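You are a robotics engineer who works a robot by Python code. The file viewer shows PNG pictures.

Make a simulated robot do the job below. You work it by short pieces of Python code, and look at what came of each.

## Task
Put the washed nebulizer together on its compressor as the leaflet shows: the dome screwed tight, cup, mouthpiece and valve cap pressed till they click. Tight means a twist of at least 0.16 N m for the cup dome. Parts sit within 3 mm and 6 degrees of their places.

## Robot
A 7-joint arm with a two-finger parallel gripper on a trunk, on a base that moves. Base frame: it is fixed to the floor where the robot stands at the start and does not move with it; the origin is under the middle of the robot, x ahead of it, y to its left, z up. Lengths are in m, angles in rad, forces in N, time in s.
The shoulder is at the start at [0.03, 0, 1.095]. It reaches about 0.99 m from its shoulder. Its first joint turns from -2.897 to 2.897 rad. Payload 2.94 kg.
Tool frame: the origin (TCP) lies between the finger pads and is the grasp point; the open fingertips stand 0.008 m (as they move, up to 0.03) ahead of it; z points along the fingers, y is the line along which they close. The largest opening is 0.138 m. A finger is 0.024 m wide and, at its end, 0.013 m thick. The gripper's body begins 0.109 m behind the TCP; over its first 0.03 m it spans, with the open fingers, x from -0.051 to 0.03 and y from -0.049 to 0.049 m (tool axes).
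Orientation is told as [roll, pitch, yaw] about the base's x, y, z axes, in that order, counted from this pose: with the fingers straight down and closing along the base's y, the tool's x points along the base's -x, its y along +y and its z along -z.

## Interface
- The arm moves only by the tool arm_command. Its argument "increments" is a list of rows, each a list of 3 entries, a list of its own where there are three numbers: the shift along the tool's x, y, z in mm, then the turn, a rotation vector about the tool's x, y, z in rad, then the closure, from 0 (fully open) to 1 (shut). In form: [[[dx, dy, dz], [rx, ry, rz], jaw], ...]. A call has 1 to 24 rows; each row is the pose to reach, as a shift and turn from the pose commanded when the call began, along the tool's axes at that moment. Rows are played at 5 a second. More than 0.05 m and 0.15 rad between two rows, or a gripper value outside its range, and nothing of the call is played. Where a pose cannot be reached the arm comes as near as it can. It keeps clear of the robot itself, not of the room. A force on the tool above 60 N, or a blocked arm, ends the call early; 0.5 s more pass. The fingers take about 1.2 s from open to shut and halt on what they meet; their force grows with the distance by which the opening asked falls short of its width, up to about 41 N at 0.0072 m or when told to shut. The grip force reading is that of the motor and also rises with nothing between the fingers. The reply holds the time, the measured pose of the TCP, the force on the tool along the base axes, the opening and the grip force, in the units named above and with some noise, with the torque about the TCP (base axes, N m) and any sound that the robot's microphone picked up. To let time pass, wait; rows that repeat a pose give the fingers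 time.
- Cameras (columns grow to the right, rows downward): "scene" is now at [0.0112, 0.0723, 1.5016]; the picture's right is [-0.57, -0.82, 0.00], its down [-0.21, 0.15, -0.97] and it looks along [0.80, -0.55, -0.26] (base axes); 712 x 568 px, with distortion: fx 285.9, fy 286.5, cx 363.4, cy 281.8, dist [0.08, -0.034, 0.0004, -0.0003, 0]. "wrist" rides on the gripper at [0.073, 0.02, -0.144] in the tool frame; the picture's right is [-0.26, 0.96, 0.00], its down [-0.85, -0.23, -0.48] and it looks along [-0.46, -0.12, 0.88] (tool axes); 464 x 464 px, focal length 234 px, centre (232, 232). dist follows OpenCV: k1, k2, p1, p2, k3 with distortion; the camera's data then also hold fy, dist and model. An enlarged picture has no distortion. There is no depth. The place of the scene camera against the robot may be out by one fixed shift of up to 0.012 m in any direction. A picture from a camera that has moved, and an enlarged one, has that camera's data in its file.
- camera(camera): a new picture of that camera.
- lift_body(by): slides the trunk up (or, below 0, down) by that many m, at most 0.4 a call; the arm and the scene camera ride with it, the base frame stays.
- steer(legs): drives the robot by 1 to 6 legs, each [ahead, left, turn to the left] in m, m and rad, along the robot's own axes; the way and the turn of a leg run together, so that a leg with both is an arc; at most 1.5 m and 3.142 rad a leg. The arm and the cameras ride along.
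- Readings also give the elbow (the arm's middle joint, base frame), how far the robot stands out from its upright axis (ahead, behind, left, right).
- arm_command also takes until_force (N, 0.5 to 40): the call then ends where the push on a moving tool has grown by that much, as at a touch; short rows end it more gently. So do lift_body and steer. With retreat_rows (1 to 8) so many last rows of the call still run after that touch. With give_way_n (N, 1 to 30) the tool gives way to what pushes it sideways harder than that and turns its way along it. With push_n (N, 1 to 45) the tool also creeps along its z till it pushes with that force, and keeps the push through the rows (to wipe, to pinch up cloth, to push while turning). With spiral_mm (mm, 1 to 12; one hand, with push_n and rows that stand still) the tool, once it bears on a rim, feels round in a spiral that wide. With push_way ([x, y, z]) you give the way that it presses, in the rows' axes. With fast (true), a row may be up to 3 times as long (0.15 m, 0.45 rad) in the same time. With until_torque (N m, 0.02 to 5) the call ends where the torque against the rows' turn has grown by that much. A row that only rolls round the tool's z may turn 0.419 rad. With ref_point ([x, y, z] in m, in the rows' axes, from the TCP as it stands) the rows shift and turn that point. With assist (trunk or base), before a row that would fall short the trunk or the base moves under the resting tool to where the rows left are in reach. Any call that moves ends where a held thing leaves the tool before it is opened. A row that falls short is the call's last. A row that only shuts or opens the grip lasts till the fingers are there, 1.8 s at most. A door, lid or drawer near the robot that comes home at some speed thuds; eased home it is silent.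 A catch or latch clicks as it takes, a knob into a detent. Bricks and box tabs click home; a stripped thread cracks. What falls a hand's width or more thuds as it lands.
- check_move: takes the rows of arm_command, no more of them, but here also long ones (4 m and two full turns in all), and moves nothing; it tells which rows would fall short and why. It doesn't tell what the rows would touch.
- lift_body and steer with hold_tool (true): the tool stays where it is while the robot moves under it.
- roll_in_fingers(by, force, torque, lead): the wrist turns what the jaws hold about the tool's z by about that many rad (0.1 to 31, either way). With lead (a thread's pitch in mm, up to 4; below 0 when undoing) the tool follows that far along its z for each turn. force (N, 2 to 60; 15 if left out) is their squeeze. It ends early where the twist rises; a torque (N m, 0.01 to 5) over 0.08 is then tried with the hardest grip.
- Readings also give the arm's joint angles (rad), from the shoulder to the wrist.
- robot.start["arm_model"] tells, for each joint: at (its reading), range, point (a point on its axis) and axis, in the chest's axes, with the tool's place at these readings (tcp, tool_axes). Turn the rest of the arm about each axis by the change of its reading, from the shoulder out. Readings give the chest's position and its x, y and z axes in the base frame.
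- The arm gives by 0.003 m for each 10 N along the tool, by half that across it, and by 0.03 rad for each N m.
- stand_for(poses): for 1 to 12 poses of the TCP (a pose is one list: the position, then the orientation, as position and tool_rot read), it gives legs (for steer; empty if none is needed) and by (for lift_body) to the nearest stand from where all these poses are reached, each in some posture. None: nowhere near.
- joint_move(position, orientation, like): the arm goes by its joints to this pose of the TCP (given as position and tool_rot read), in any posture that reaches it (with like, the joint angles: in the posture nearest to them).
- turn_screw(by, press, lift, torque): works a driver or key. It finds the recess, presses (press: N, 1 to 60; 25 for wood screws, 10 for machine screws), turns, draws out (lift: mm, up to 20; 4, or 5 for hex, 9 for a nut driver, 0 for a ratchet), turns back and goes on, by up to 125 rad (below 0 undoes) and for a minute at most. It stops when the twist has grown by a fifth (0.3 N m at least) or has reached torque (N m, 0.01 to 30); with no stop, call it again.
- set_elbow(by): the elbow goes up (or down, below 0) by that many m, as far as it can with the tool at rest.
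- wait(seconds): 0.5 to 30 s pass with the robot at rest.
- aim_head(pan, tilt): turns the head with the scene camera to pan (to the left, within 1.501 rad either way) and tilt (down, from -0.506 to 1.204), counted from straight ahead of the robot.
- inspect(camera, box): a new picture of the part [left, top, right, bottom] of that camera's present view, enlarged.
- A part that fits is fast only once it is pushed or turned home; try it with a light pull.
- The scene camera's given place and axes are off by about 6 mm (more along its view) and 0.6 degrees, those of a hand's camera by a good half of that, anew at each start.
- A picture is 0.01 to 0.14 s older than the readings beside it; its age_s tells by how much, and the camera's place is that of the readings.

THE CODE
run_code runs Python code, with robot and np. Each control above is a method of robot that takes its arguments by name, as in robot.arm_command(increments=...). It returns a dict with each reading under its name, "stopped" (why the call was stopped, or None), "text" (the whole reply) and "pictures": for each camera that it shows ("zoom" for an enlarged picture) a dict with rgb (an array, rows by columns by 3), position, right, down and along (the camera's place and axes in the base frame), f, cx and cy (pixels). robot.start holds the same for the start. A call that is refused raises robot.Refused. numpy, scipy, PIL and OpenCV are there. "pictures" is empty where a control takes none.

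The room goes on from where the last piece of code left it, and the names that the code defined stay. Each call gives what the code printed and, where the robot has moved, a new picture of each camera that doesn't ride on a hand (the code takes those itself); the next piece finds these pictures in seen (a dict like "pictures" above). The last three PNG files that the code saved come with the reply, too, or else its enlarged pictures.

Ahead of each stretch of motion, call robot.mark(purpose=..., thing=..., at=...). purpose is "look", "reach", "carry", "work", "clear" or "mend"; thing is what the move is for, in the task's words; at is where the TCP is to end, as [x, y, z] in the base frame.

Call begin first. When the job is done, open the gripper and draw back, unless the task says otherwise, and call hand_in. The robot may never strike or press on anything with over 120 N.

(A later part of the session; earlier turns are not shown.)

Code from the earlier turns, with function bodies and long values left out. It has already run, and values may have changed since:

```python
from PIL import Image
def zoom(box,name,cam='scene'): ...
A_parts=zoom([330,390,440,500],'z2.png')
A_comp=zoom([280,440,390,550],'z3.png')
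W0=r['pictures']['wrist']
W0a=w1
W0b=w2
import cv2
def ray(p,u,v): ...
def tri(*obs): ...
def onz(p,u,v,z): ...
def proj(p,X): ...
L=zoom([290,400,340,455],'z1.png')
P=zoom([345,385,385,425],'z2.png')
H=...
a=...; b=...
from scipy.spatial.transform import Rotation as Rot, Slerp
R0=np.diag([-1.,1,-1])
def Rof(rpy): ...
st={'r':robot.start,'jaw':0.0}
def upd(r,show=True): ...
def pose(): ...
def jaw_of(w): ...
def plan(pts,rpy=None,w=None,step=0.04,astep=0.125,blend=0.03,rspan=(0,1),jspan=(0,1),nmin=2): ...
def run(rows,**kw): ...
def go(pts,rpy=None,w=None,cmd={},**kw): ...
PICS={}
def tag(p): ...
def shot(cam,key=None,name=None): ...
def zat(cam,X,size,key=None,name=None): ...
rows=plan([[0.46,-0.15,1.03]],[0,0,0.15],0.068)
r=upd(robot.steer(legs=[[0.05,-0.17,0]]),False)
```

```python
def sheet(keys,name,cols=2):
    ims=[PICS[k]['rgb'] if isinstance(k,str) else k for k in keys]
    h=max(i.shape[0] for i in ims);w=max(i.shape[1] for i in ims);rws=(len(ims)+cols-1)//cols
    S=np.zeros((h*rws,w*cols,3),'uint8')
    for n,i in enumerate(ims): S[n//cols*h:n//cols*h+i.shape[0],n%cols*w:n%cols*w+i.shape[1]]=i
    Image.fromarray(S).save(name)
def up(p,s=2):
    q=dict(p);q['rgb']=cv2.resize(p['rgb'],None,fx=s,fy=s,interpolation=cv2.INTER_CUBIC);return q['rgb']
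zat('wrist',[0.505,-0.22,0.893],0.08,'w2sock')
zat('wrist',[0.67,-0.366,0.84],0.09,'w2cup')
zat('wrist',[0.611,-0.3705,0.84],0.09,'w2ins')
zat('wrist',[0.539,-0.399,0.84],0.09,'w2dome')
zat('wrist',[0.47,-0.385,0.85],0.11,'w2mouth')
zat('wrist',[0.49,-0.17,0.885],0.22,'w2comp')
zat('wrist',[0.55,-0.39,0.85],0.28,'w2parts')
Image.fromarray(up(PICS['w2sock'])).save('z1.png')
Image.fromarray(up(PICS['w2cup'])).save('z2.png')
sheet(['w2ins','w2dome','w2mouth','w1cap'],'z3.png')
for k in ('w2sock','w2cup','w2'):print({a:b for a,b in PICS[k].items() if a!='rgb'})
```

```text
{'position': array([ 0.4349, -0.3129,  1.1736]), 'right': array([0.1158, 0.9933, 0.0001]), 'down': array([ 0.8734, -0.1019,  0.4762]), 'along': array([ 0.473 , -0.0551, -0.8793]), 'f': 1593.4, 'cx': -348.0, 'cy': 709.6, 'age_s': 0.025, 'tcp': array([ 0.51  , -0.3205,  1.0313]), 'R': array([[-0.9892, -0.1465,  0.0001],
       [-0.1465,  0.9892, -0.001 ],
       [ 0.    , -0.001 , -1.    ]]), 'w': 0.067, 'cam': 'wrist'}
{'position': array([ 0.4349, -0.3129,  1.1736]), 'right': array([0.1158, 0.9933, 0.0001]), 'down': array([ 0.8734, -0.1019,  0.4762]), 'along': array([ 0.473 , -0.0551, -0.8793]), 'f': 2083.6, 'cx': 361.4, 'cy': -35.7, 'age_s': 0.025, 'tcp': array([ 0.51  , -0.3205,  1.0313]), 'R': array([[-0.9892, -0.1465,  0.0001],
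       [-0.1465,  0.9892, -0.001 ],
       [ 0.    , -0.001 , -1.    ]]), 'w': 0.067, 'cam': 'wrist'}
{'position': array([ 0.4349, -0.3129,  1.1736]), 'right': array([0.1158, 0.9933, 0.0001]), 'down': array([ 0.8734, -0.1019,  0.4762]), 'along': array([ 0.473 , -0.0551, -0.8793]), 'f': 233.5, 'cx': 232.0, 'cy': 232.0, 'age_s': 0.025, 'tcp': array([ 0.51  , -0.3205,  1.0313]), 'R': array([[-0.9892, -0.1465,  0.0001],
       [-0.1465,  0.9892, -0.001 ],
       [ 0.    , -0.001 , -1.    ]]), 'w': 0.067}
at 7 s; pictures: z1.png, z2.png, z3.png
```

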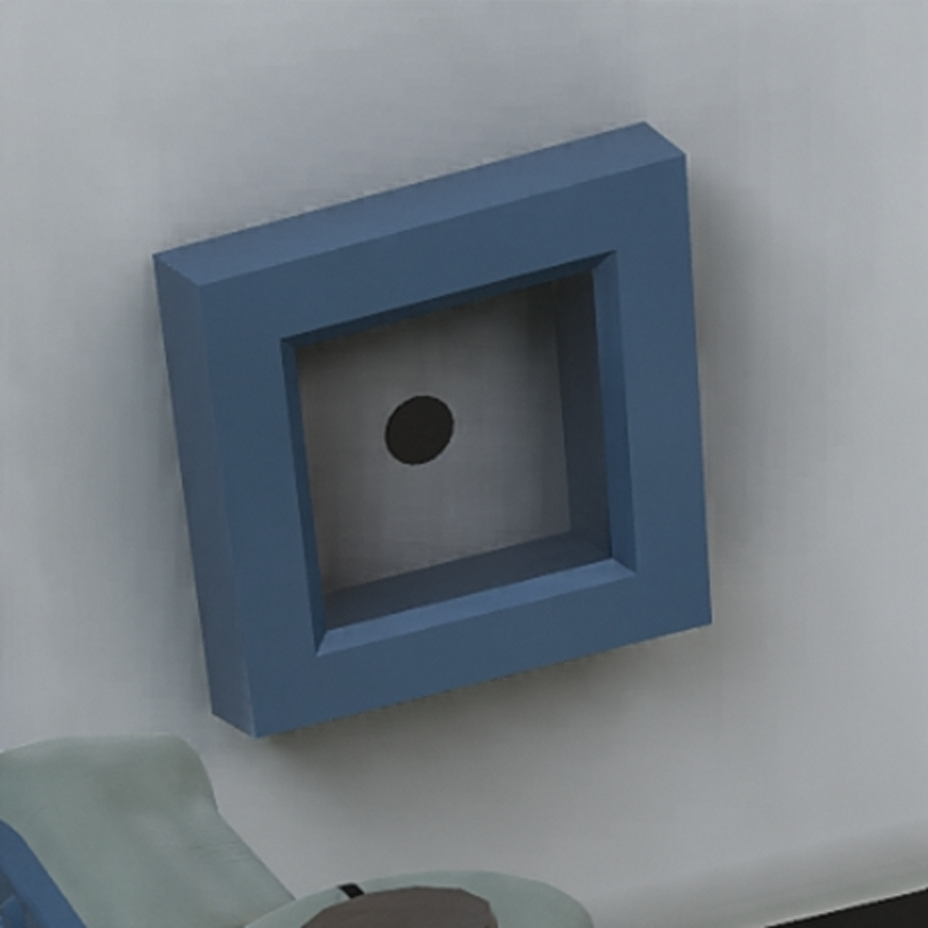

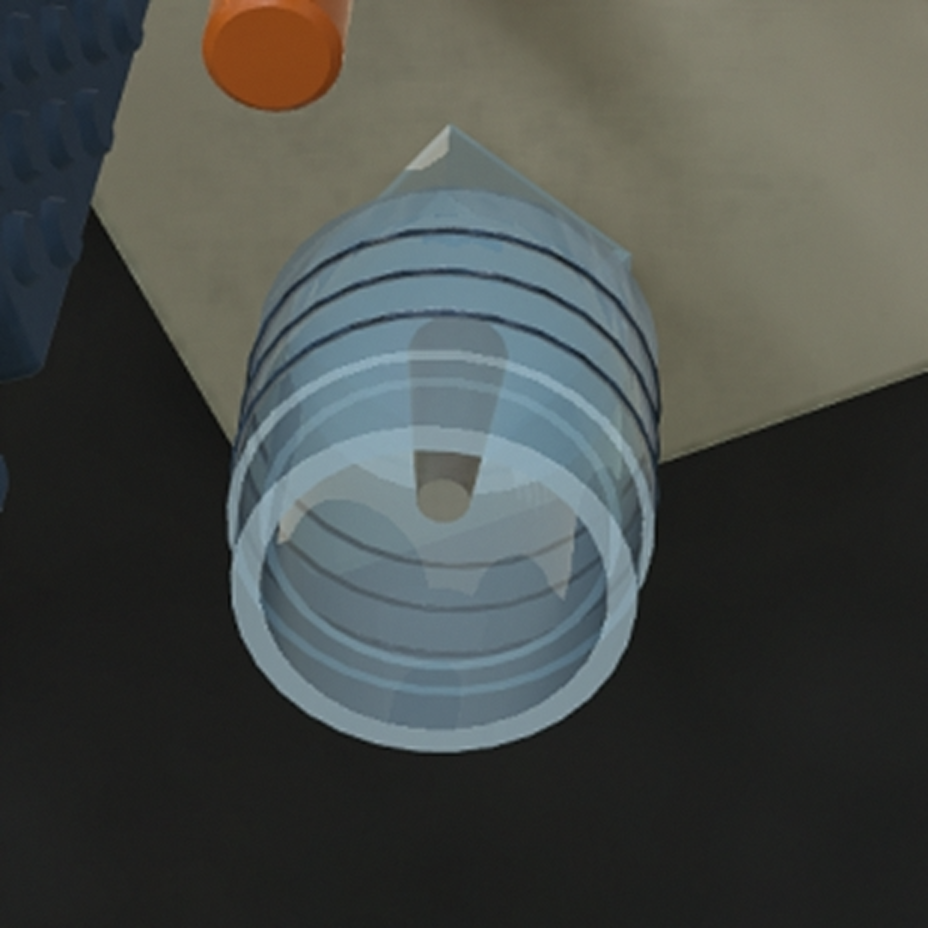

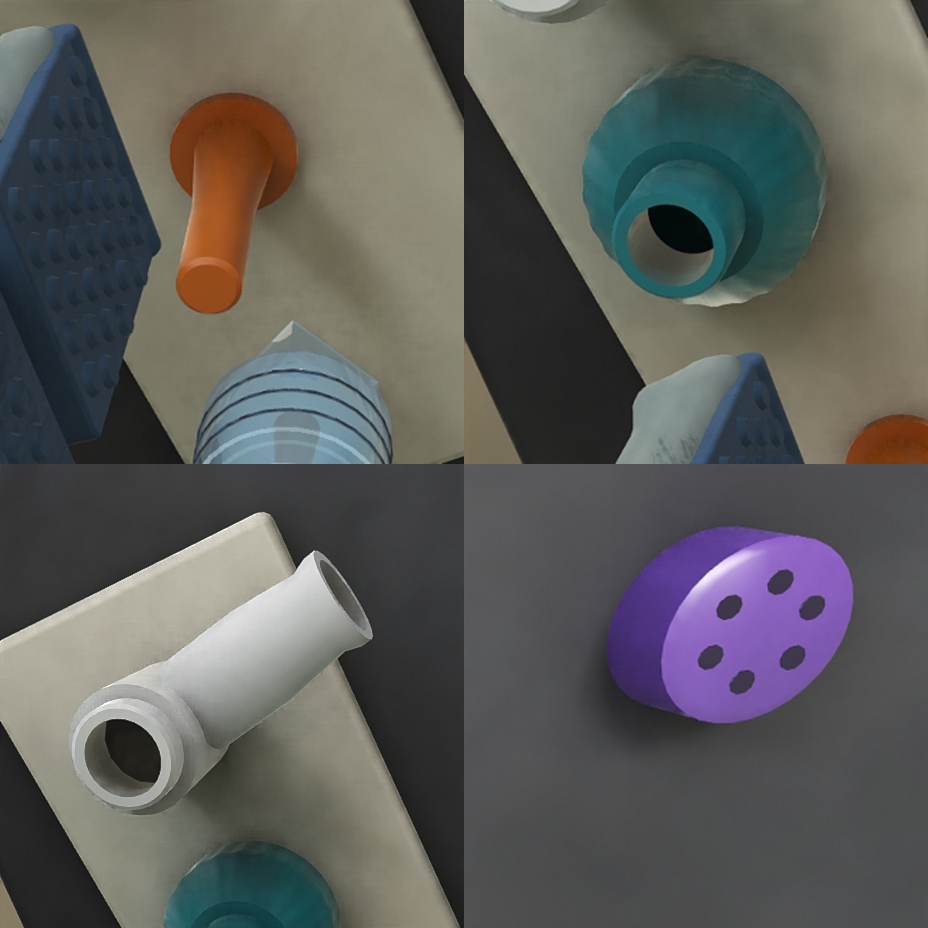

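```python
def U(u,v,s=2): return ((u+0.5)/s-0.5,(v+0.5)/s-0.5)
print(tri((PICS['w2cup'],*U(435,590)),(W0b,308,409)))
print(tri((PICS['w2cup'],*U(435,590)),(A_parts,217,101)))
print(onz(PICS['w2cup'],*U(435,590),0.8676))
a=onz(PICS['w2cup'],*U(450,124),0.812);b=onz(PICS['w2cup'],*U(631,255),0.812);print(a,b,np.linalg.norm(a-b),np.degrees(np.arctan2(*(b-a)[[1,0]])))
C=np.array([onz(PICS['w2sock'],*U(*q),0.896) for q in [(201,286),(685,154),(711,622),(256,738)]]);print(C,C.mean(0))
for i in range(4): d=C[(i+1)%4]-C[i];print(np.linalg.norm(d),np.degrees(np.arctan2(d[1],d[0]))%90)
rows=plan([[0.655,-0.364,0.975],[0.668,-0.367,0.93]],[0,0,0.78],None,blend=0.04)
print(len(rows),robot.check_move(increments=rows)['text'])
robot.mark(purpose='reach',thing='cup',at=[0.668,-0.367,0.93])
run(rows)
p=shot('wrist','w3','w.png');print(st['r']['elbow'])
```

```text
(array([ 0.6629, -0.365 ,  0.8697]), [0.000791035091143799, 0.0007910350911439468])
(array([ 0.6631, -0.3639,  0.8744]), [0.003115792373413064, 0.003115792373412923])
[ 0.6647 -0.3662  0.8676]
[ 0.6485 -0.3656  0.812 ] [ 0.6662 -0.3494  0.812 ] 0.024039153134534606 42.411606362264735
[[ 0.4865 -0.2439  0.896 ]
 [ 0.4807 -0.2049  0.896 ]
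 [ 0.5198 -0.1992  0.896 ]
 [ 0.5257 -0.2384  0.896 ]] [ 0.5032 -0.2216  0.896 ]
0.039447918982808174 8.428042434586942
0.03953864894650501 8.22609402874244
0.03959874410769176 8.446441499380015
0.03955218397539261 8.00767561283243
7 every row is in reach
time: 8.5 | position: [0.6682, -0.3658, 0.9305] | tool_rot: [0.008, 0.0, 0.782] | ft_force: [-0.4, -0.2, 0.1] | moment: [-0.03, 0.01, -0.01] | width: 0.067 | finger_force: 0.0 | joint angles: [0.15, 0.848, -0.318, 1.162, 0.26, 1.176, -1.25] | joints allow a turn about the tool's z of: [4.538, -2.269] | stopped: None
[0.3676, -0.2237, 1.305]
at 8 s; pictures: scene, w.png
```

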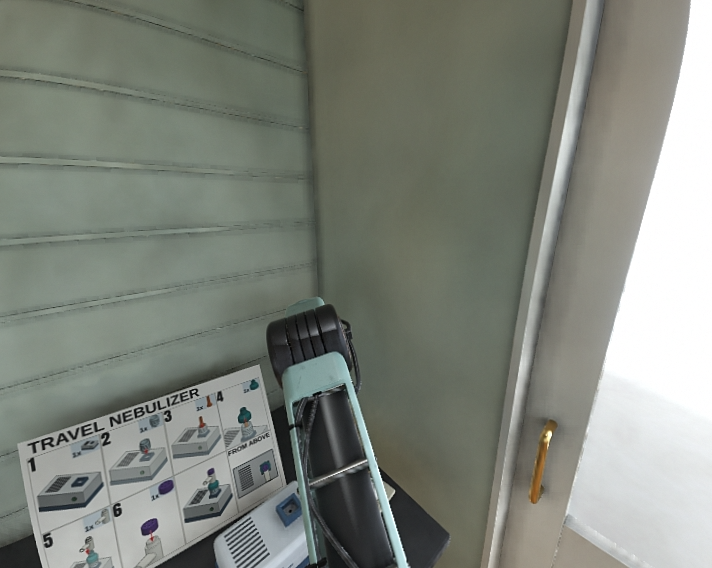

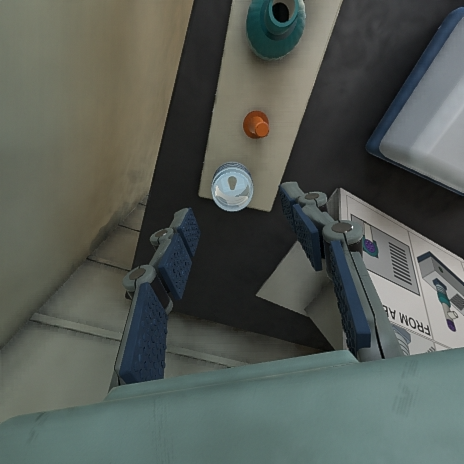

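```python
def zbox(cam,box,key=None,name=None):
    r=robot.inspect(camera=cam,box=box);z=tag(r['pictures']['zoom']);z['cam']=cam
    if key: PICS[key]=z
    if name: Image.fromarray(up(z) if cam=='wrist' else z['rgb']).save(name)
    return z
zat('wrist',[0.665,-0.366,0.85],0.07,'w3cup')
zat('wrist',[0.607,-0.3705,0.84],0.06,'w3ins')
zbox('wrist',[235,0,315,80],'w3dome')
zbox('wrist',[145,195,225,275],'w3fl')
zbox('wrist',[260,170,360,270],'w3fr')
Image.fromarray(up(PICS['w3cup'])).save('z1.png')
sheet(['w3ins','w3dome','w3fl','w3fr'],'z2.png')
sheet(['w1comp','w2comp','w1parts','w2parts'],'z3.png')
for k in ('w1','w2','w3'):
    p=PICS[k];print(p['R'].T@(p['position']-p['tcp']),p['R'].T@p['right'],p['R'].T@p['down'],p['R'].T@p['along'])
```

```text
[ 0.0729  0.019  -0.1415] [-0.2587  0.966  -0.002 ] [-0.8498 -0.2286 -0.475 ] [-0.4592 -0.1211  0.88  ]
[ 0.0732  0.0184 -0.1423] [-0.26    0.9656 -0.0011] [-0.8491 -0.2292 -0.476 ] [-0.4598 -0.1229  0.8794]
[ 0.0721  0.0184 -0.1437] [-0.2632  0.9648  0.0017] [-0.8493 -0.231  -0.4748] [-0.4578 -0.1264  0.8801]
at 8 s; pictures: z1.png, z2.png, z3.png
```

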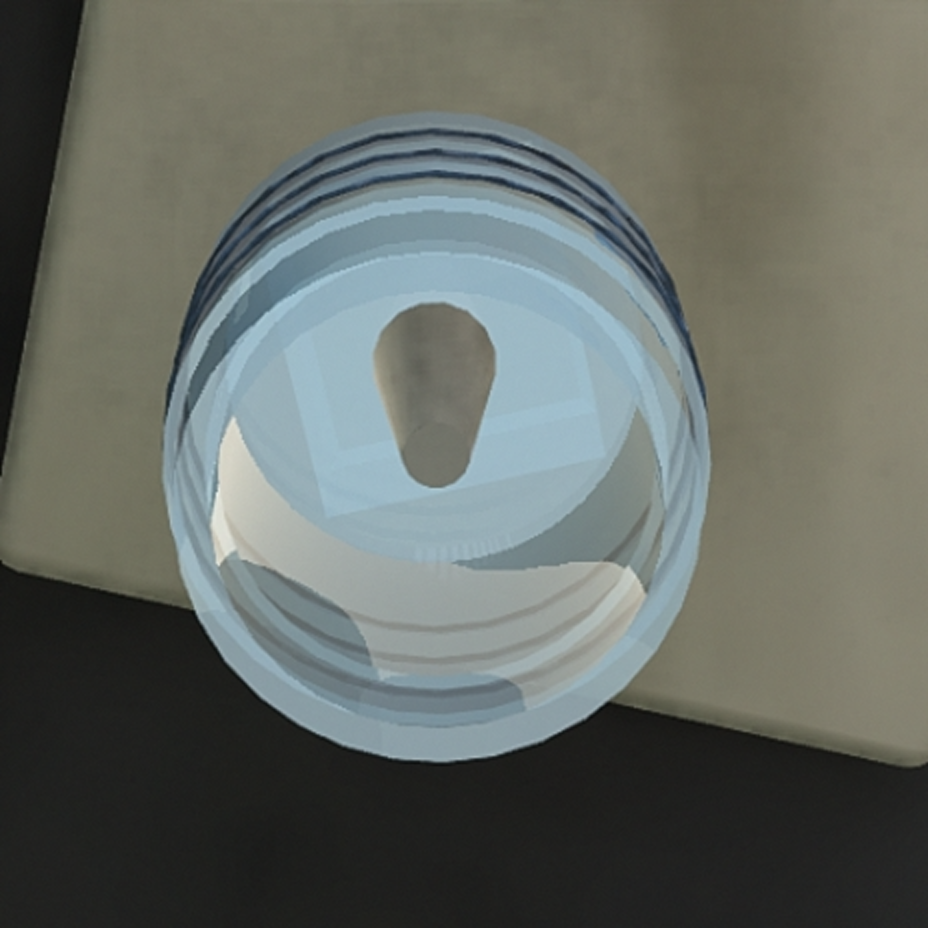

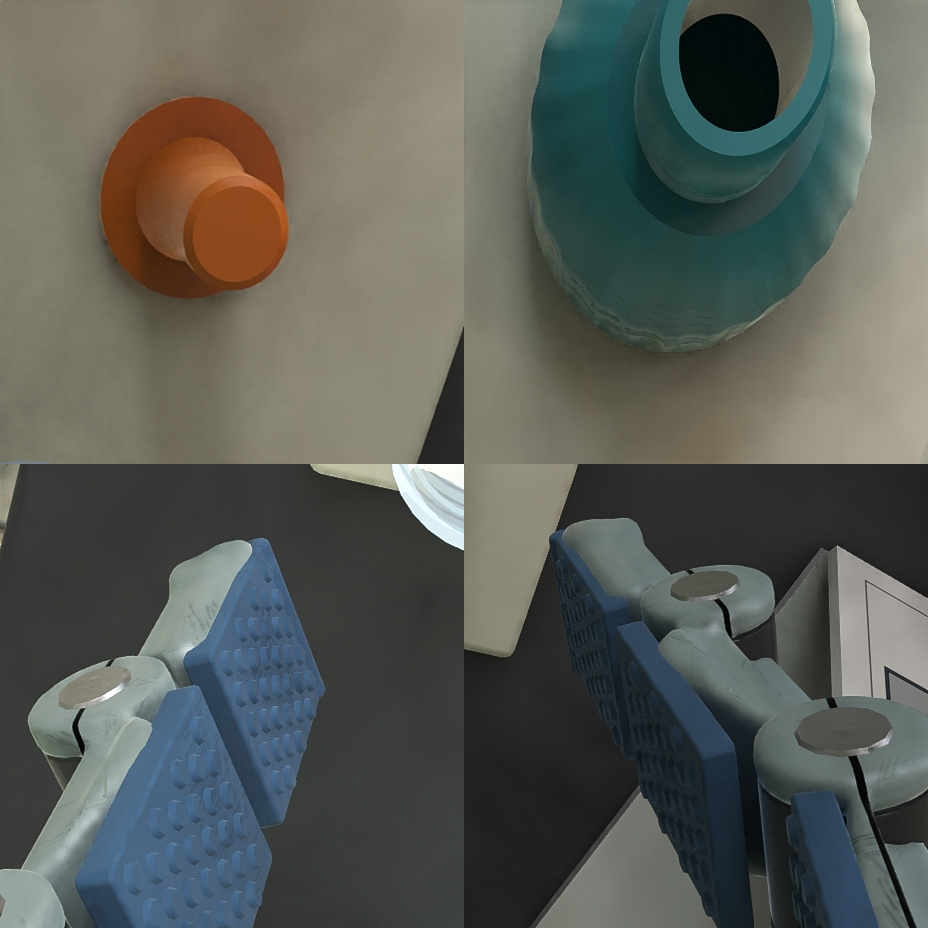

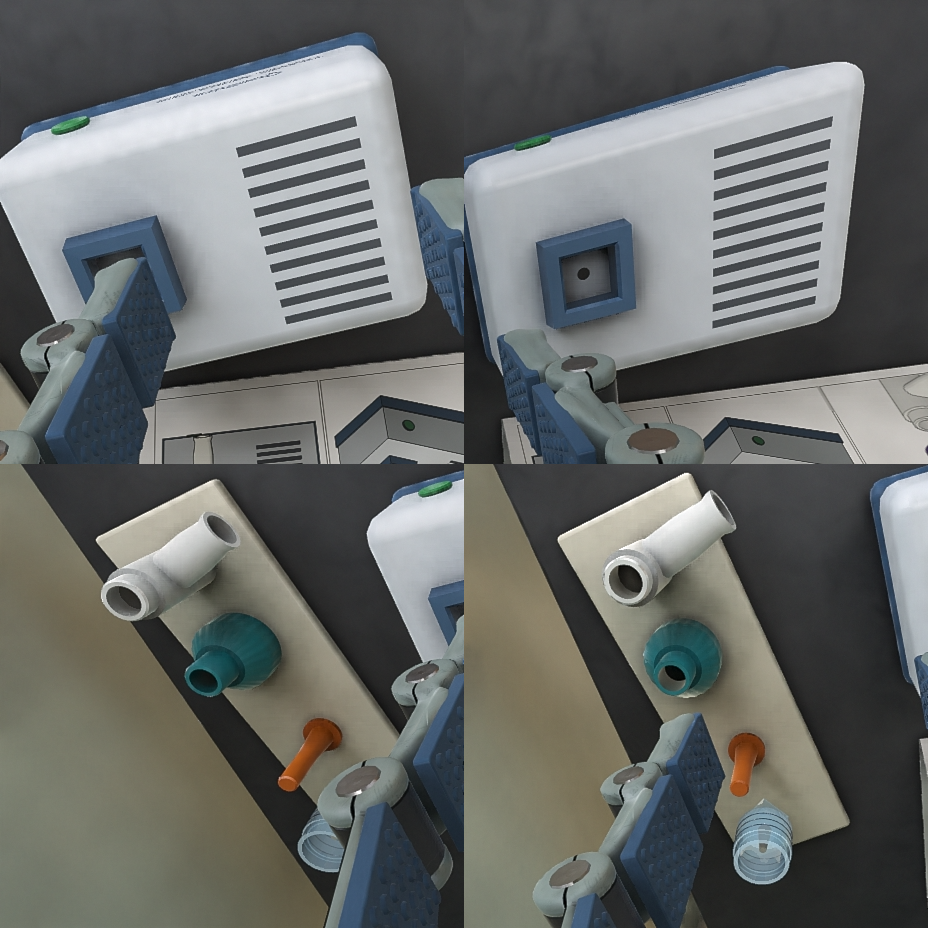

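```python
from scipy.optimize import least_squares
from scipy.ndimage import map_coordinates, gaussian_filter
def Rcam(p):
    M=np.array([p['right'],p['down'],p['along']]).T;u,_,vt=np.linalg.svd(M);return u@vt
W0['tcp']=np.array([0.1217,-0.3114,1.1694]);W0['R']=Rof([0,0.001,0.001])
LOG=[W0]+[PICS[k] for k in('w1','w2','w3')]
def meanT():
    return np.mean([p['R'].T@(p['position']-p['tcp']) for p in LOG],0),Rot.from_matrix([p['R'].T@Rcam(p) for p in LOG]).mean().as_matrix()
tc,Rc0=meanT();print(tc,Rc0.T)
def corr(p,c):
    q=dict(p);R=Rcam(p);q['position']=p['position']+R@c[:3];R=R@Rot.from_rotvec(c[3:6]).as_matrix()
    q['right'],q['down'],q['along']=R.T;return q
def intool(p):
    q=dict(p);q['position']=tc;q['right'],q['down'],q['along']=Rc0.T;return q
def edges(p,C,r,win=6,arc=(0,360),n=90,sig=1.0):
    a=np.radians(np.linspace(*arc,n,endpoint=False));e=np.c_[np.cos(a),np.sin(a),0*a]
    uv=proj(p,C+r*e);nn=proj(p,C+r*1.02*e)-uv;nn/=np.linalg.norm(nn,axis=1)[:,None]
    im=gaussian_filter(p['rgb'].astype(float),(sig,sig,0));s=np.arange(-win,win+.01,0.2);out=[]
    for q,m in zip(uv,nn):
        xy=q+s[:,None]*m
        if xy.min()<1 or xy[:,0].max()>im.shape[1]-2 or xy[:,1].max()>im.shape[0]-2: continue
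        v=np.array([map_coordinates(im[...,k],[xy[:,1],xy[:,0]],order=1) for k in range(3)])
        g=gaussian_filter(np.linalg.norm(np.gradient(v,axis=1),axis=0),3);i=g.argmax()
        if 0<i<len(s)-1: out.append(xy[i])
    return np.array(out)
def fitc(p,uv,z,r,win=6,arc=(0,360),fixr=False):
    C=onz(p,*uv,z) if len(uv)==2 else np.array([uv[0],uv[1],z])
    for w in (win,max(win/2,2.5),2.5):
        E=edges(p,C,r,w,arc);X=np.array([onz(p,*e,z) for e in E])
        s=least_squares(lambda v:(np.linalg.norm(X[:,:2]-v[:2],axis=1)-(r if fixr else v[2]))*1e3,[C[0],C[1],r],loss='cauchy',f_scale=0.12,x_scale=1e-3)
        C=np.array([s.x[0],s.x[1],z]);r=r if fixr else s.x[2]
    return C,r,proj(p,C)[0],float(np.median(abs(s.fun)))
def draw(p,circs=(),pts=(),lines=(),s=2):
    im=up(p,s).copy();a=np.linspace(0,2*np.pi,60)
    for C,r in circs:
        for q in proj(p,np.array(C)+r*np.c_[np.cos(a),np.sin(a),0*a]): cv2.circle(im,tuple(int(round((t+.5)*s-.5)) for t in q),1,(255,0,0),-1)
    for X in pts: cv2.drawMarker(im,tuple(int(round((t+.5)*s-.5)) for t in proj(p,np.array(X))[0]),(255,255,0),cv2.MARKER_CROSS,9,1)
    for Ln in lines: cv2.polylines(im,[np.round((proj(p,np.array(Ln))+.5)*s-.5).astype(np.int32)],False,(0,255,0),1)
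    return im
PICS['W0a']=W0a;PICS['W0b']=W0b
OBS={}
for nm,z,r,lst in [('cup',0.868,0.0157,[('W0b',(308,409)),('w2cup',U(435,590)),('w3cup',U(438,510))]),
   ('ins',0.868,0.005,[('w2ins',(209,287)),('w3ins',(238,235))]),
   ('dome',0.859,0.0075,[('W0b',(201,257)),('w1parts',(203,216)),('w2dome',(205,246)),('w3dome',(284,45))]),
   ('mouth',0.877,0.0075,[('W0b',(162,208)),('w1parts',(124,139)),('w2mouth',(123,292))])]:
    OBS[nm]=[]
    for k,uv in lst:
        o=fitc(PICS[k],uv,z,r,win=4 if k[:2] in('w2','w3') else 2.5);print(nm,k,o);OBS[nm].append((k,o[2]))
```

```text
[ 0.0726  0.0188 -0.1431] [[-0.2612  0.9653 -0.0006]
 [-0.8491 -0.2301 -0.4755]
 [-0.4591 -0.1237  0.8797]]
cup W0b (array([ 0.6647, -0.3641,  0.868 ]), np.float64(0.01581384226135026), array([308.4702, 408.4409]), 0.07691492660871421)
cup w2cup (array([ 0.6646, -0.3663,  0.868 ]), np.float64(0.01584232358722868), array([216.4668, 296.0259]), 0.026904933711928425)
cup w3cup (array([ 0.6646, -0.3687,  0.868 ]), np.float64(0.015947820153367022), array([218.5248, 258.3477]), 0.036995647470755566)
ins w2ins (array([ 0.6073, -0.3716,  0.868 ]), np.float64(0.0051639068479750515), array([207.6991, 289.2911]), 0.05896140752963564)
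ins w3ins (array([ 0.6067, -0.3738,  0.868 ]), np.float64(0.005011805484627138), array([236.577 , 234.5242]), 0.008988914572453932)
dome W0b (array([ 0.5342, -0.3973,  0.859 ]), np.float64(0.007810053904281046), array([201.1383, 256.9298]), 0.04004812884820814)
dome w1parts (array([ 0.5334, -0.3963,  0.859 ]), np.float64(0.007728327429713007), array([203.0355, 216.6377]), 0.05331581468794076)
dome w2dome (array([ 0.5347, -0.3995,  0.859 ]), np.float64(0.007912530788766275), array([205.8831, 245.4576]), 0.01703066834320404)
dome w3dome (array([ 0.5342, -0.4017,  0.859 ]), np.float64(0.007657136464793373), array([284.1267,  45.9746]), 0.03936013908919589)
mouth W0b (array([ 0.4751, -0.4042,  0.877 ]), np.float64(0.008279129179271868), array([161.8068, 207.8905]), 0.07499574372423196)
mouth w1parts (array([ 0.4755, -0.4023,  0.877 ]), np.float64(0.00832977359793408), array([123.3339, 136.879 ]), 0.0974446152999086)
mouth w2mouth (array([ 0.4761, -0.4059,  0.877 ]), np.float64(0.007677543713368383), array([123.3012, 290.7602]), 0.10631696578349653)
at 8 s; pictures: none, as the robot has not moved
```

```python
OBS['ins']+=[('W0b',np.array([279.3,346])),('w1parts',np.array([287.3,320]))]
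for n,a,b in [('g1',(236,147),(250,150)),('g2',(355,116),(369,116)),('g3',(392,299),(352,303)),('g4',(286,324),(248,329))]:
    OBS[n]=[('w1comp',np.array(a,float)),('w2comp',np.array(b,float))]
OBS['noz']=[('w2cup',np.array(U(443,500))),('w3cup',np.array(U(436,455)))]
OBS['flange']=[('w2ins',np.array([234,154.])),('w3ins',np.array([193,198.]))]
VERT=[('ins','flange'),('cup','noz')]
FING=[('w3fl',(268,77),1,-1,0),('w3fl',(325,226),-1,-1,0),('w3fl',(282,361),-1,-1,1),('w3fl',(208,198),1,-1,1),
      ('w3fr',(85,74),1,1,0),('w3fr',(141,148),1,1,1),('w3fr',(164,295),-1,1,1),('w3fr',(115,208),-1,1,0)]
def BA(usef=True,sv=0.0005,sr=0.001):
    names=list(OBS);views=sorted({k.rstrip('abcdefghijklmnopqrstuvwxyz_') for n in names for k,_ in OBS[n]})
    X0=[tri(*[(PICS[k],*uv) for k,uv in OBS[n]])[0] for n in names]
    def unpack(v): return v[:6],v[6:13],v[13:13+3*len(names)].reshape(-1,3),v[13+3*len(names):].reshape(-1,6)
    def res(v):
        c,f,X,dv=unpack(v);o=[c[:3]/0.003,c[3:]/0.005,(dv[:,:3]/sv).ravel(),(dv[:,3:]/sr).ravel()]
        for n,x in zip(names,X):
            for k,uv in OBS[n]: o.append((proj(corr(PICS[k],c+dv[views.index(k.rstrip('abcdefghijklmnopqrstuvwxyz_'))]),x)[0]-uv)/0.8)
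        for a,b in VERT: o.append((X[names.index(a)]-X[names.index(b)])[:2]/0.0002)
        o.append(np.array([(f[0]-0.012)/0.0005,(f[1]-0.0337)/0.0005]))
        wt=1 if usef else 1e-3
        for k,uv,sx,sy,b in FING: o.append(wt*(proj(corr(intool(PICS[k]),c),np.array([sx*f[0],sy*f[1],f[2+b]]))[0]-uv)/3)
        for k,uv,sy in [('w3fl',(95,223),-1),('w3fr',(241,121),1)]: o.append(wt*(proj(corr(intool(PICS[k]),c),np.array([f[4],sy*f[5],f[6]]))[0]-uv)/2)
        return np.concatenate(o)
    s=least_squares(res,np.r_[np.zeros(6),0.012,0.0335,0.025,-0.005,0.015,0.045,-0.005,np.ravel(X0),np.zeros(6*len(views))],x_scale=1e-3)
    c,f,X,dv=unpack(s.x);sd=np.sqrt(np.diag(np.linalg.pinv(s.jac.T@s.jac)))
    print('cost',s.cost,len(s.fun),'c',c*1e3,'sd',sd[:6]*1e3);print('f',f*1e3)
    for n,x in zip(names,X):print(n,x)
    print(dict(zip(views,(dv*1e3).round(1).tolist())))
    return c,dict(zip(names,X))
c1,X1=BA(False);CC,XX=BA(True)
```

```text
cost 6.810418852613707 108 c [-1.4161  0.553   0.2811 -2.3388 -6.0643 -1.8105] sd [1.5854 2.0606 2.7484 1.8459 2.2927 2.4472]
f [12.     33.7    27.0986 -7.3614  8.3111 53.2198  2.5417]
cup [ 0.6677 -0.3701  0.8658]
ins [ 0.6091 -0.3754  0.8666]
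dome [ 0.5363 -0.4033  0.8575]
mouth [ 0.4773 -0.4098  0.8751]
g1 [ 0.4564 -0.1676  0.8791]
g2 [ 0.4492 -0.1179  0.8798]
g3 [ 0.5332 -0.106   0.8804]
g4 [ 0.5411 -0.1557  0.8795]
noz [ 0.6677 -0.3702  0.8514]
flange [ 0.6089 -0.3755  0.8122]
{'W0': [-0.1, -0.2, 0.1, 0.5, -0.4, 0.2], 'w1': [-0.1, 0.3, -0.2, -0.4, -0.5, 0.1], 'w2': [0.2, -0.1, 0.1, 0.1, 0.4, -0.5], 'w3': [-0.0, 0.0, 0.0, -0.3, 0.1, 0.1]}
cost 24.82864483139975 108 c [-3.083   2.9304  1.5401 -2.2409 -3.3486 -2.1266] sd [0.343  1.6314 2.6709 1.7548 1.8755 1.7389]
f [ 11.5937  34.5249  22.7439 -10.8159  13.0899  47.3678 -13.4511]
cup [ 0.6702 -0.3704  0.8661]
ins [ 0.6117 -0.3757  0.8669]
dome [ 0.539  -0.4038  0.8577]
mouth [ 0.4801 -0.4105  0.8751]
g1 [ 0.4588 -0.1686  0.8801]
g2 [ 0.4515 -0.1192  0.881 ]
g3 [ 0.5352 -0.1071  0.8816]
g4 [ 0.5433 -0.1567  0.8805]
noz [ 0.6702 -0.3704  0.8517]
flange [ 0.6115 -0.3758  0.8125]
{'W0': [-0.1, -0.1, 0.1, 0.4, -0.2, 0.2], 'w1': [-0.1, 0.4, -0.2, -0.5, -0.4, 0.1], 'w2': [0.6, -0.1, 0.1, -0.0, 0.9, -0.5], 'w3': [-0.3, -0.4, -0.1, 0.0, -0.1, -0.2]}
at 8 s; pictures: none, as the robot has not moved
```

```python
print(PICS['w2']['position']-PICS['w1']['position'],PICS['w2']['along']-PICS['w1']['along'],PICS['w2']['right']-PICS['w1']['right'])
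q=corr(PICS['w3cup'],CC)
for a,b in [((325,517),(606,458)),((333,470),(596,411)),((283,335),(325,517))]:
    d=onz(q,*U(*b),0.82)-onz(q,*U(*a),0.82);print(np.linalg.norm(d),np.degrees(np.arctan2(d[1],d[0]))%90)
def posem(): return np.array(st['r']['position']),Rof(st['r']['tool_rot'])
def tag(p):
    p=dict(p);p['tcp'],p['R']=posem();p['w']=st['r']['width'];return p
def toolof(p):
    R=Rcam(p)@Rc0.T;return p['position']-R@tc,R
def rpy_of(R): return Rot.from_matrix(R@R0).as_euler('xyz')
def pose():
    if st.get('wt')!=id(st['r']):
        p=shot('wrist');st['wt']=id(st['r']);LOG.append({k:v for k,v in p.items() if k!='rgb'})
    return toolof(st['wrist'])
def where():
    p,R=pose();print('tool',p,rpy_of(R));return p
where()
```

```text
[ 0.0504 -0.171   0.0003] [ 0.0009 -0.0017  0.0006] [ 0.0014 -0.0002 -0.0009]
0.02480478117853398 41.80966086562262
0.02310530908216533 42.52992139059447
0.016305587541343047 41.139696082076455
tool [ 0.669  -0.3662  0.931 ] [0.006  0.0013 0.7799]
at 8 s; pictures: none, as the robot has not moved
```

```python
robot.mark(purpose='reach',thing='cup',at=[0.6695,-0.3703,0.857])
go([[0.6695,-0.3703,0.90],[0.6695,-0.3703,0.857]],[0,0,0.735],None,step=0.02)
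where()
zbox('wrist',[160,150,330,320],'w4cup','z1.png')
```

```text
time: 9.9 | position: [0.6686, -0.3717, 0.8557] | tool_rot: [-0.007, -0.002, 0.738] | ft_force: [0.4, 0.4, 0.1] | moment: [0.03, 0.02, 0.01] | width: 0.0673 | finger_force: 0.2 | joint angles: [0.143, 0.939, -0.328, 1.227, 0.311, 1.016, -1.246] | joints allow a turn about the tool's z of: [4.538, -2.443] | stopped: None
tool [ 0.6677 -0.3693  0.8562] [-0.0079 -0.0021  0.7396]
at 10 s; pictures: scene, z1.png
```

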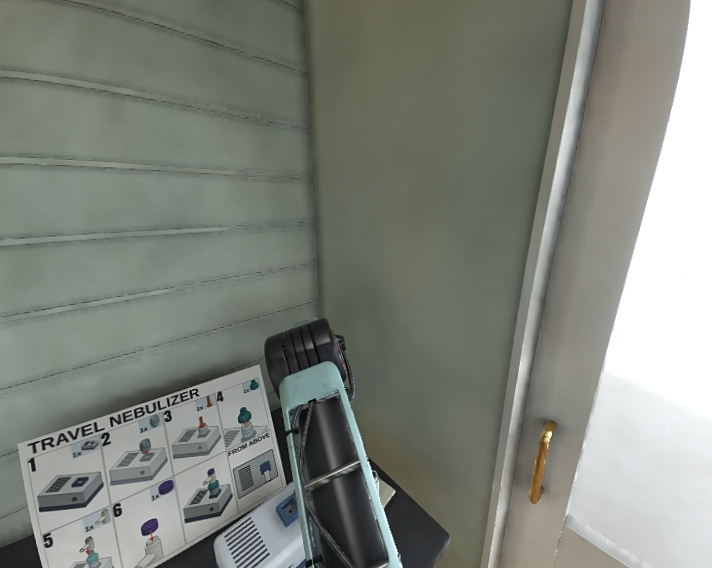

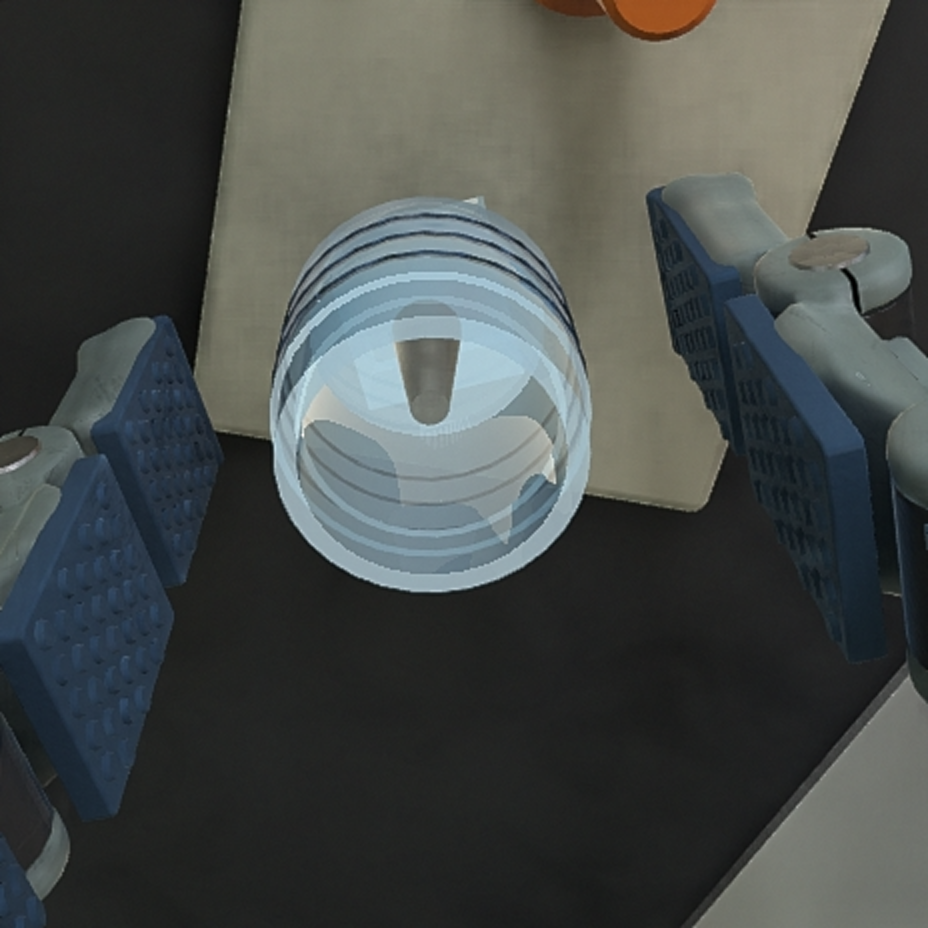

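```python
AM=robot.start['arm_model']
def FK(q,chest=np.array([0.05,-0.17,1.095])):
    p=np.array(AM['tcp']);R=np.array(AM['tool_axes']).T
    for i in range(6,-1,-1):
        a=np.array(AM['axis'][i]);Q=Rot.from_rotvec(a/np.linalg.norm(a)*(q[i]-AM['at'][i])).as_matrix();o=np.array(AM['point'][i])
        p=o+Q@(p-o);R=Q@R
    return p+chest,R
for q in ([-0.127, 0.307, -0.56, 1.78, 0.182, 1.107, -0.642],[0.15, 0.848, -0.318, 1.162, 0.26, 1.176, -1.25],st['r']['joint angles']):
    p,R=FK(q);print(p,rpy_of(R))
p,R=toolof(PICS['w2']);print('w2',p,rpy_of(R),st['r']['chest position'])
o=fitc(corr(PICS['w4cup'],CC),U(432,458),0.866,0.016,win=4);print(o)
OBS['cup'].append(('w4cup',o[2]));OBS['noz'].append(('w4cup',np.array(U(430,408))))
CC,XX=BA(True)
p,R=pose();print(R.T@(XX['cup']-p))
```

```text
[ 0.5092 -0.3202  1.0306] [0.0017 0.0003 0.1481]
[ 0.6684 -0.3659  0.9305] [0.0069 0.0001 0.7822]
[ 0.6682 -0.3697  0.8553] [-0.0069 -0.0037  0.7392]
w2 [ 0.5096 -0.3209  1.0306] [-0.0007 -0.0007  0.1482] [0.0484, -0.1703, 1.0951]
(array([ 0.6699, -0.3679,  0.866 ]), np.float64(0.016202260859004586), array([215.3327, 230.5359]), 0.028948580701300408)
cost 30.023862338891732 118 c [-3.4351  2.5791  1.768  -2.9531 -1.2944 -1.883 ] sd [0.3238 1.6282 2.6672 1.5641 1.7546 1.717 ]
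f [ 11.6141  34.5635  23.2555 -10.3052  13.2015  47.3657 -13.1077]
cup [ 0.6695 -0.3694  0.8669]
ins [ 0.6112 -0.3748  0.8674]
dome [ 0.5388 -0.4028  0.8582]
mouth [ 0.4802 -0.4097  0.8752]
g1 [ 0.4587 -0.1685  0.8807]
g2 [ 0.4513 -0.1192  0.8818]
g3 [ 0.5348 -0.1071  0.8825]
g4 [ 0.5429 -0.1565  0.8813]
noz [ 0.6695 -0.3694  0.8526]
flange [ 0.611  -0.3748  0.8135]
{'W0': [-0.1, -0.1, 0.1, 0.5, -0.3, 0.2], 'w1': [-0.2, 0.4, -0.3, -0.6, -0.6, 0.1], 'w2': [0.8, -0.1, 0.2, -0.0, 1.2, -0.5], 'w3': [0.6, -0.2, -0.1, -0.1, 0.7, -0.2], 'w4': [-1.0, -0.2, 0.0, 0.2, -0.6, -0.0]}
[-0.0012 -0.0014 -0.0106]
at 10 s; pictures: none, as the robot has not moved
```

```python
def pose():
    r=st['r'];return FK(r['joint angles'],np.array([0.05,-0.17,1.0953+(0.138-r['trunk travel left (down, up)'][1])]))
def tag(p):
    p=dict(p);p['tcp'],p['R']=posem();p['w']=st['r']['width'];p['fk']=pose();return p
def where():
    p,R=pose();w=shot('wrist');LOG.append({k:v for k,v in w.items() if k!='rgb'});pc,Rc=toolof(w);pm,Rm=posem()
    print('fk',p,rpy_of(R),'| cam-fk',((pc-p)*1e3).round(1),((rpy_of(Rc)-rpy_of(R))*1e3).round(1),'| meas-fk',((pm-p)*1e3).round(1),((rpy_of(Rm)-rpy_of(R))*1e3).round(1));return p
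robot.mark(purpose='reach',thing='cup',at=[0.6697,-0.3686,0.857])
go([[0.6697,-0.3686,0.8565]],[-0.001,-0.001,0.737],0.034,nmin=5)
where()
zbox('wrist',[160,150,330,320],'w5cup','z1.png')
```

```text
time: 11.3 | position: [0.6708, -0.3706, 0.8562] | tool_rot: [-0.001, -0.001, 0.739] | ft_force: [-0.4, -0.4, 0.5] | moment: [0.0, 0.02, 0.0] | width: 0.04 | finger_force: 26.4 | joint angles: [0.145, 0.946, -0.326, 1.21, 0.309, 1.031, -1.241] | joints allow a turn about the tool's z of: [4.538, -2.269] | stopped: None
fk [ 0.6699 -0.3691  0.8563] [-0.0013 -0.0018  0.7388] | cam-fk [-0.8 -0.1  0.2] [ 0.8  0.5 -2.7] | meas-fk [ 0.9 -1.5 -0.1] [0.3 0.8 0.2]
at 11 s; pictures: scene, z1.png
```

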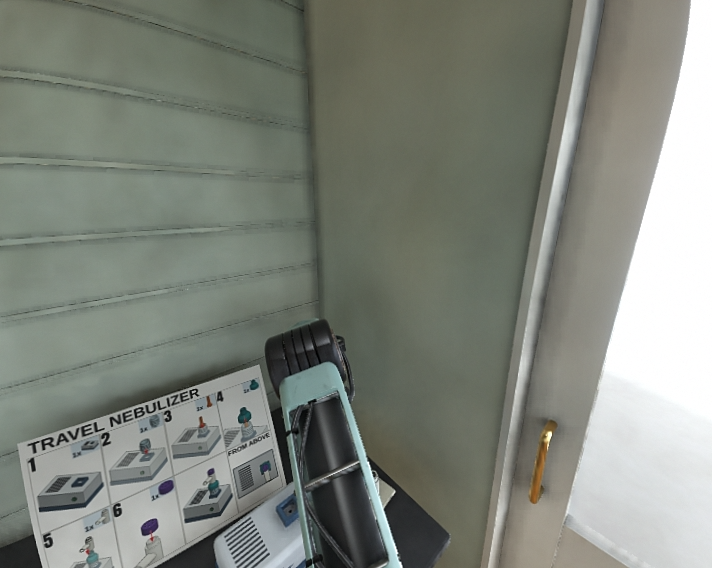

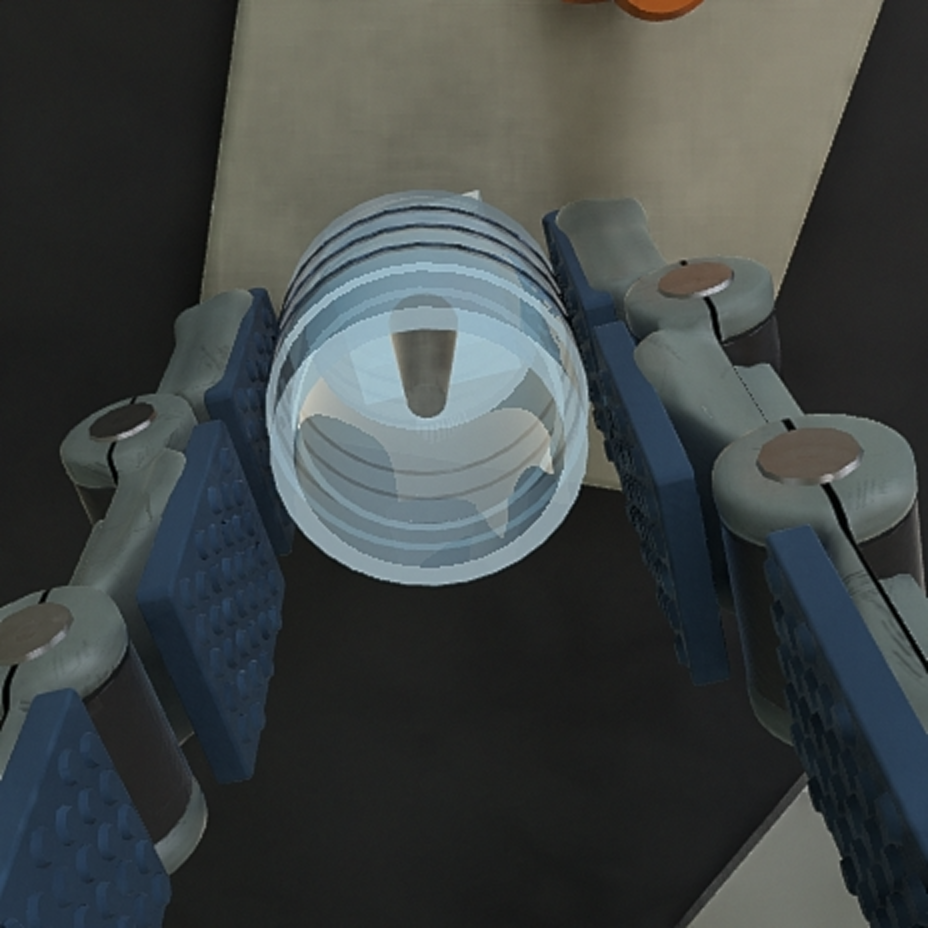

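```python
q=corr(PICS['w2sock'],CC+np.array([0.8,-0.1,0.2,0,1.2,-0.5])*1e-3)
SC=np.array([onz(q,*U(*a),0.895) for a in [(201,286),(685,154),(711,622),(256,738)]]).mean(0);print(SC,onz(q,*U(419.5,430),0.8818))
robot.mark(purpose='carry',thing='cup',at=[SC[0],SC[1],0.975])
go([[0.6697,-0.369,0.995],[SC[0]+0.01,SC[1]-0.01,0.995],[SC[0],SC[1],0.975]],[0,0,0.146],None,blend=0.06,step=0.035,rspan=(0.2,0.95))
where()
zbox('wrist',[160,150,330,320],'w6cup','z1.png')
zat('wrist',SC,0.07,'w6sock');Image.fromarray(up(PICS['w6sock'])).save('z2.png')
zat('wrist',[0.495,-0.138,0.882],0.12,'w6comp');Image.fromarray(up(PICS['w6comp'])).save('z3.png')
PICS['w6']=st['wrist']
```

```text
[ 0.5067 -0.2247  0.895 ] [ 0.507  -0.2243  0.8818]
time: 14.3 | position: [0.507, -0.2243, 0.9769] | tool_rot: [0.0, 0.004, 0.141] | ft_force: [-0.1, -0.4, -0.2] | moment: [-0.03, -0.01, -0.03] | width: 0.04 | finger_force: 25.9 | joint angles: [-0.309, 0.312, -0.508, 1.941, 0.185, 0.937, -0.431] | joints allow a turn about the tool's z of: [4.189, -2.793] | stopped: None
fk [ 0.5073 -0.2239  0.9758] [-0.0003  0.0031  0.142 ] | cam-fk [ 1.8 -0.5  0.4] [-0.7  0.1 -2.4] | meas-fk [-0.3 -0.4  1.1] [ 0.3  0.9 -1. ]
at 14 s; pictures: scene, z1.png, z2.png, z3.png
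```

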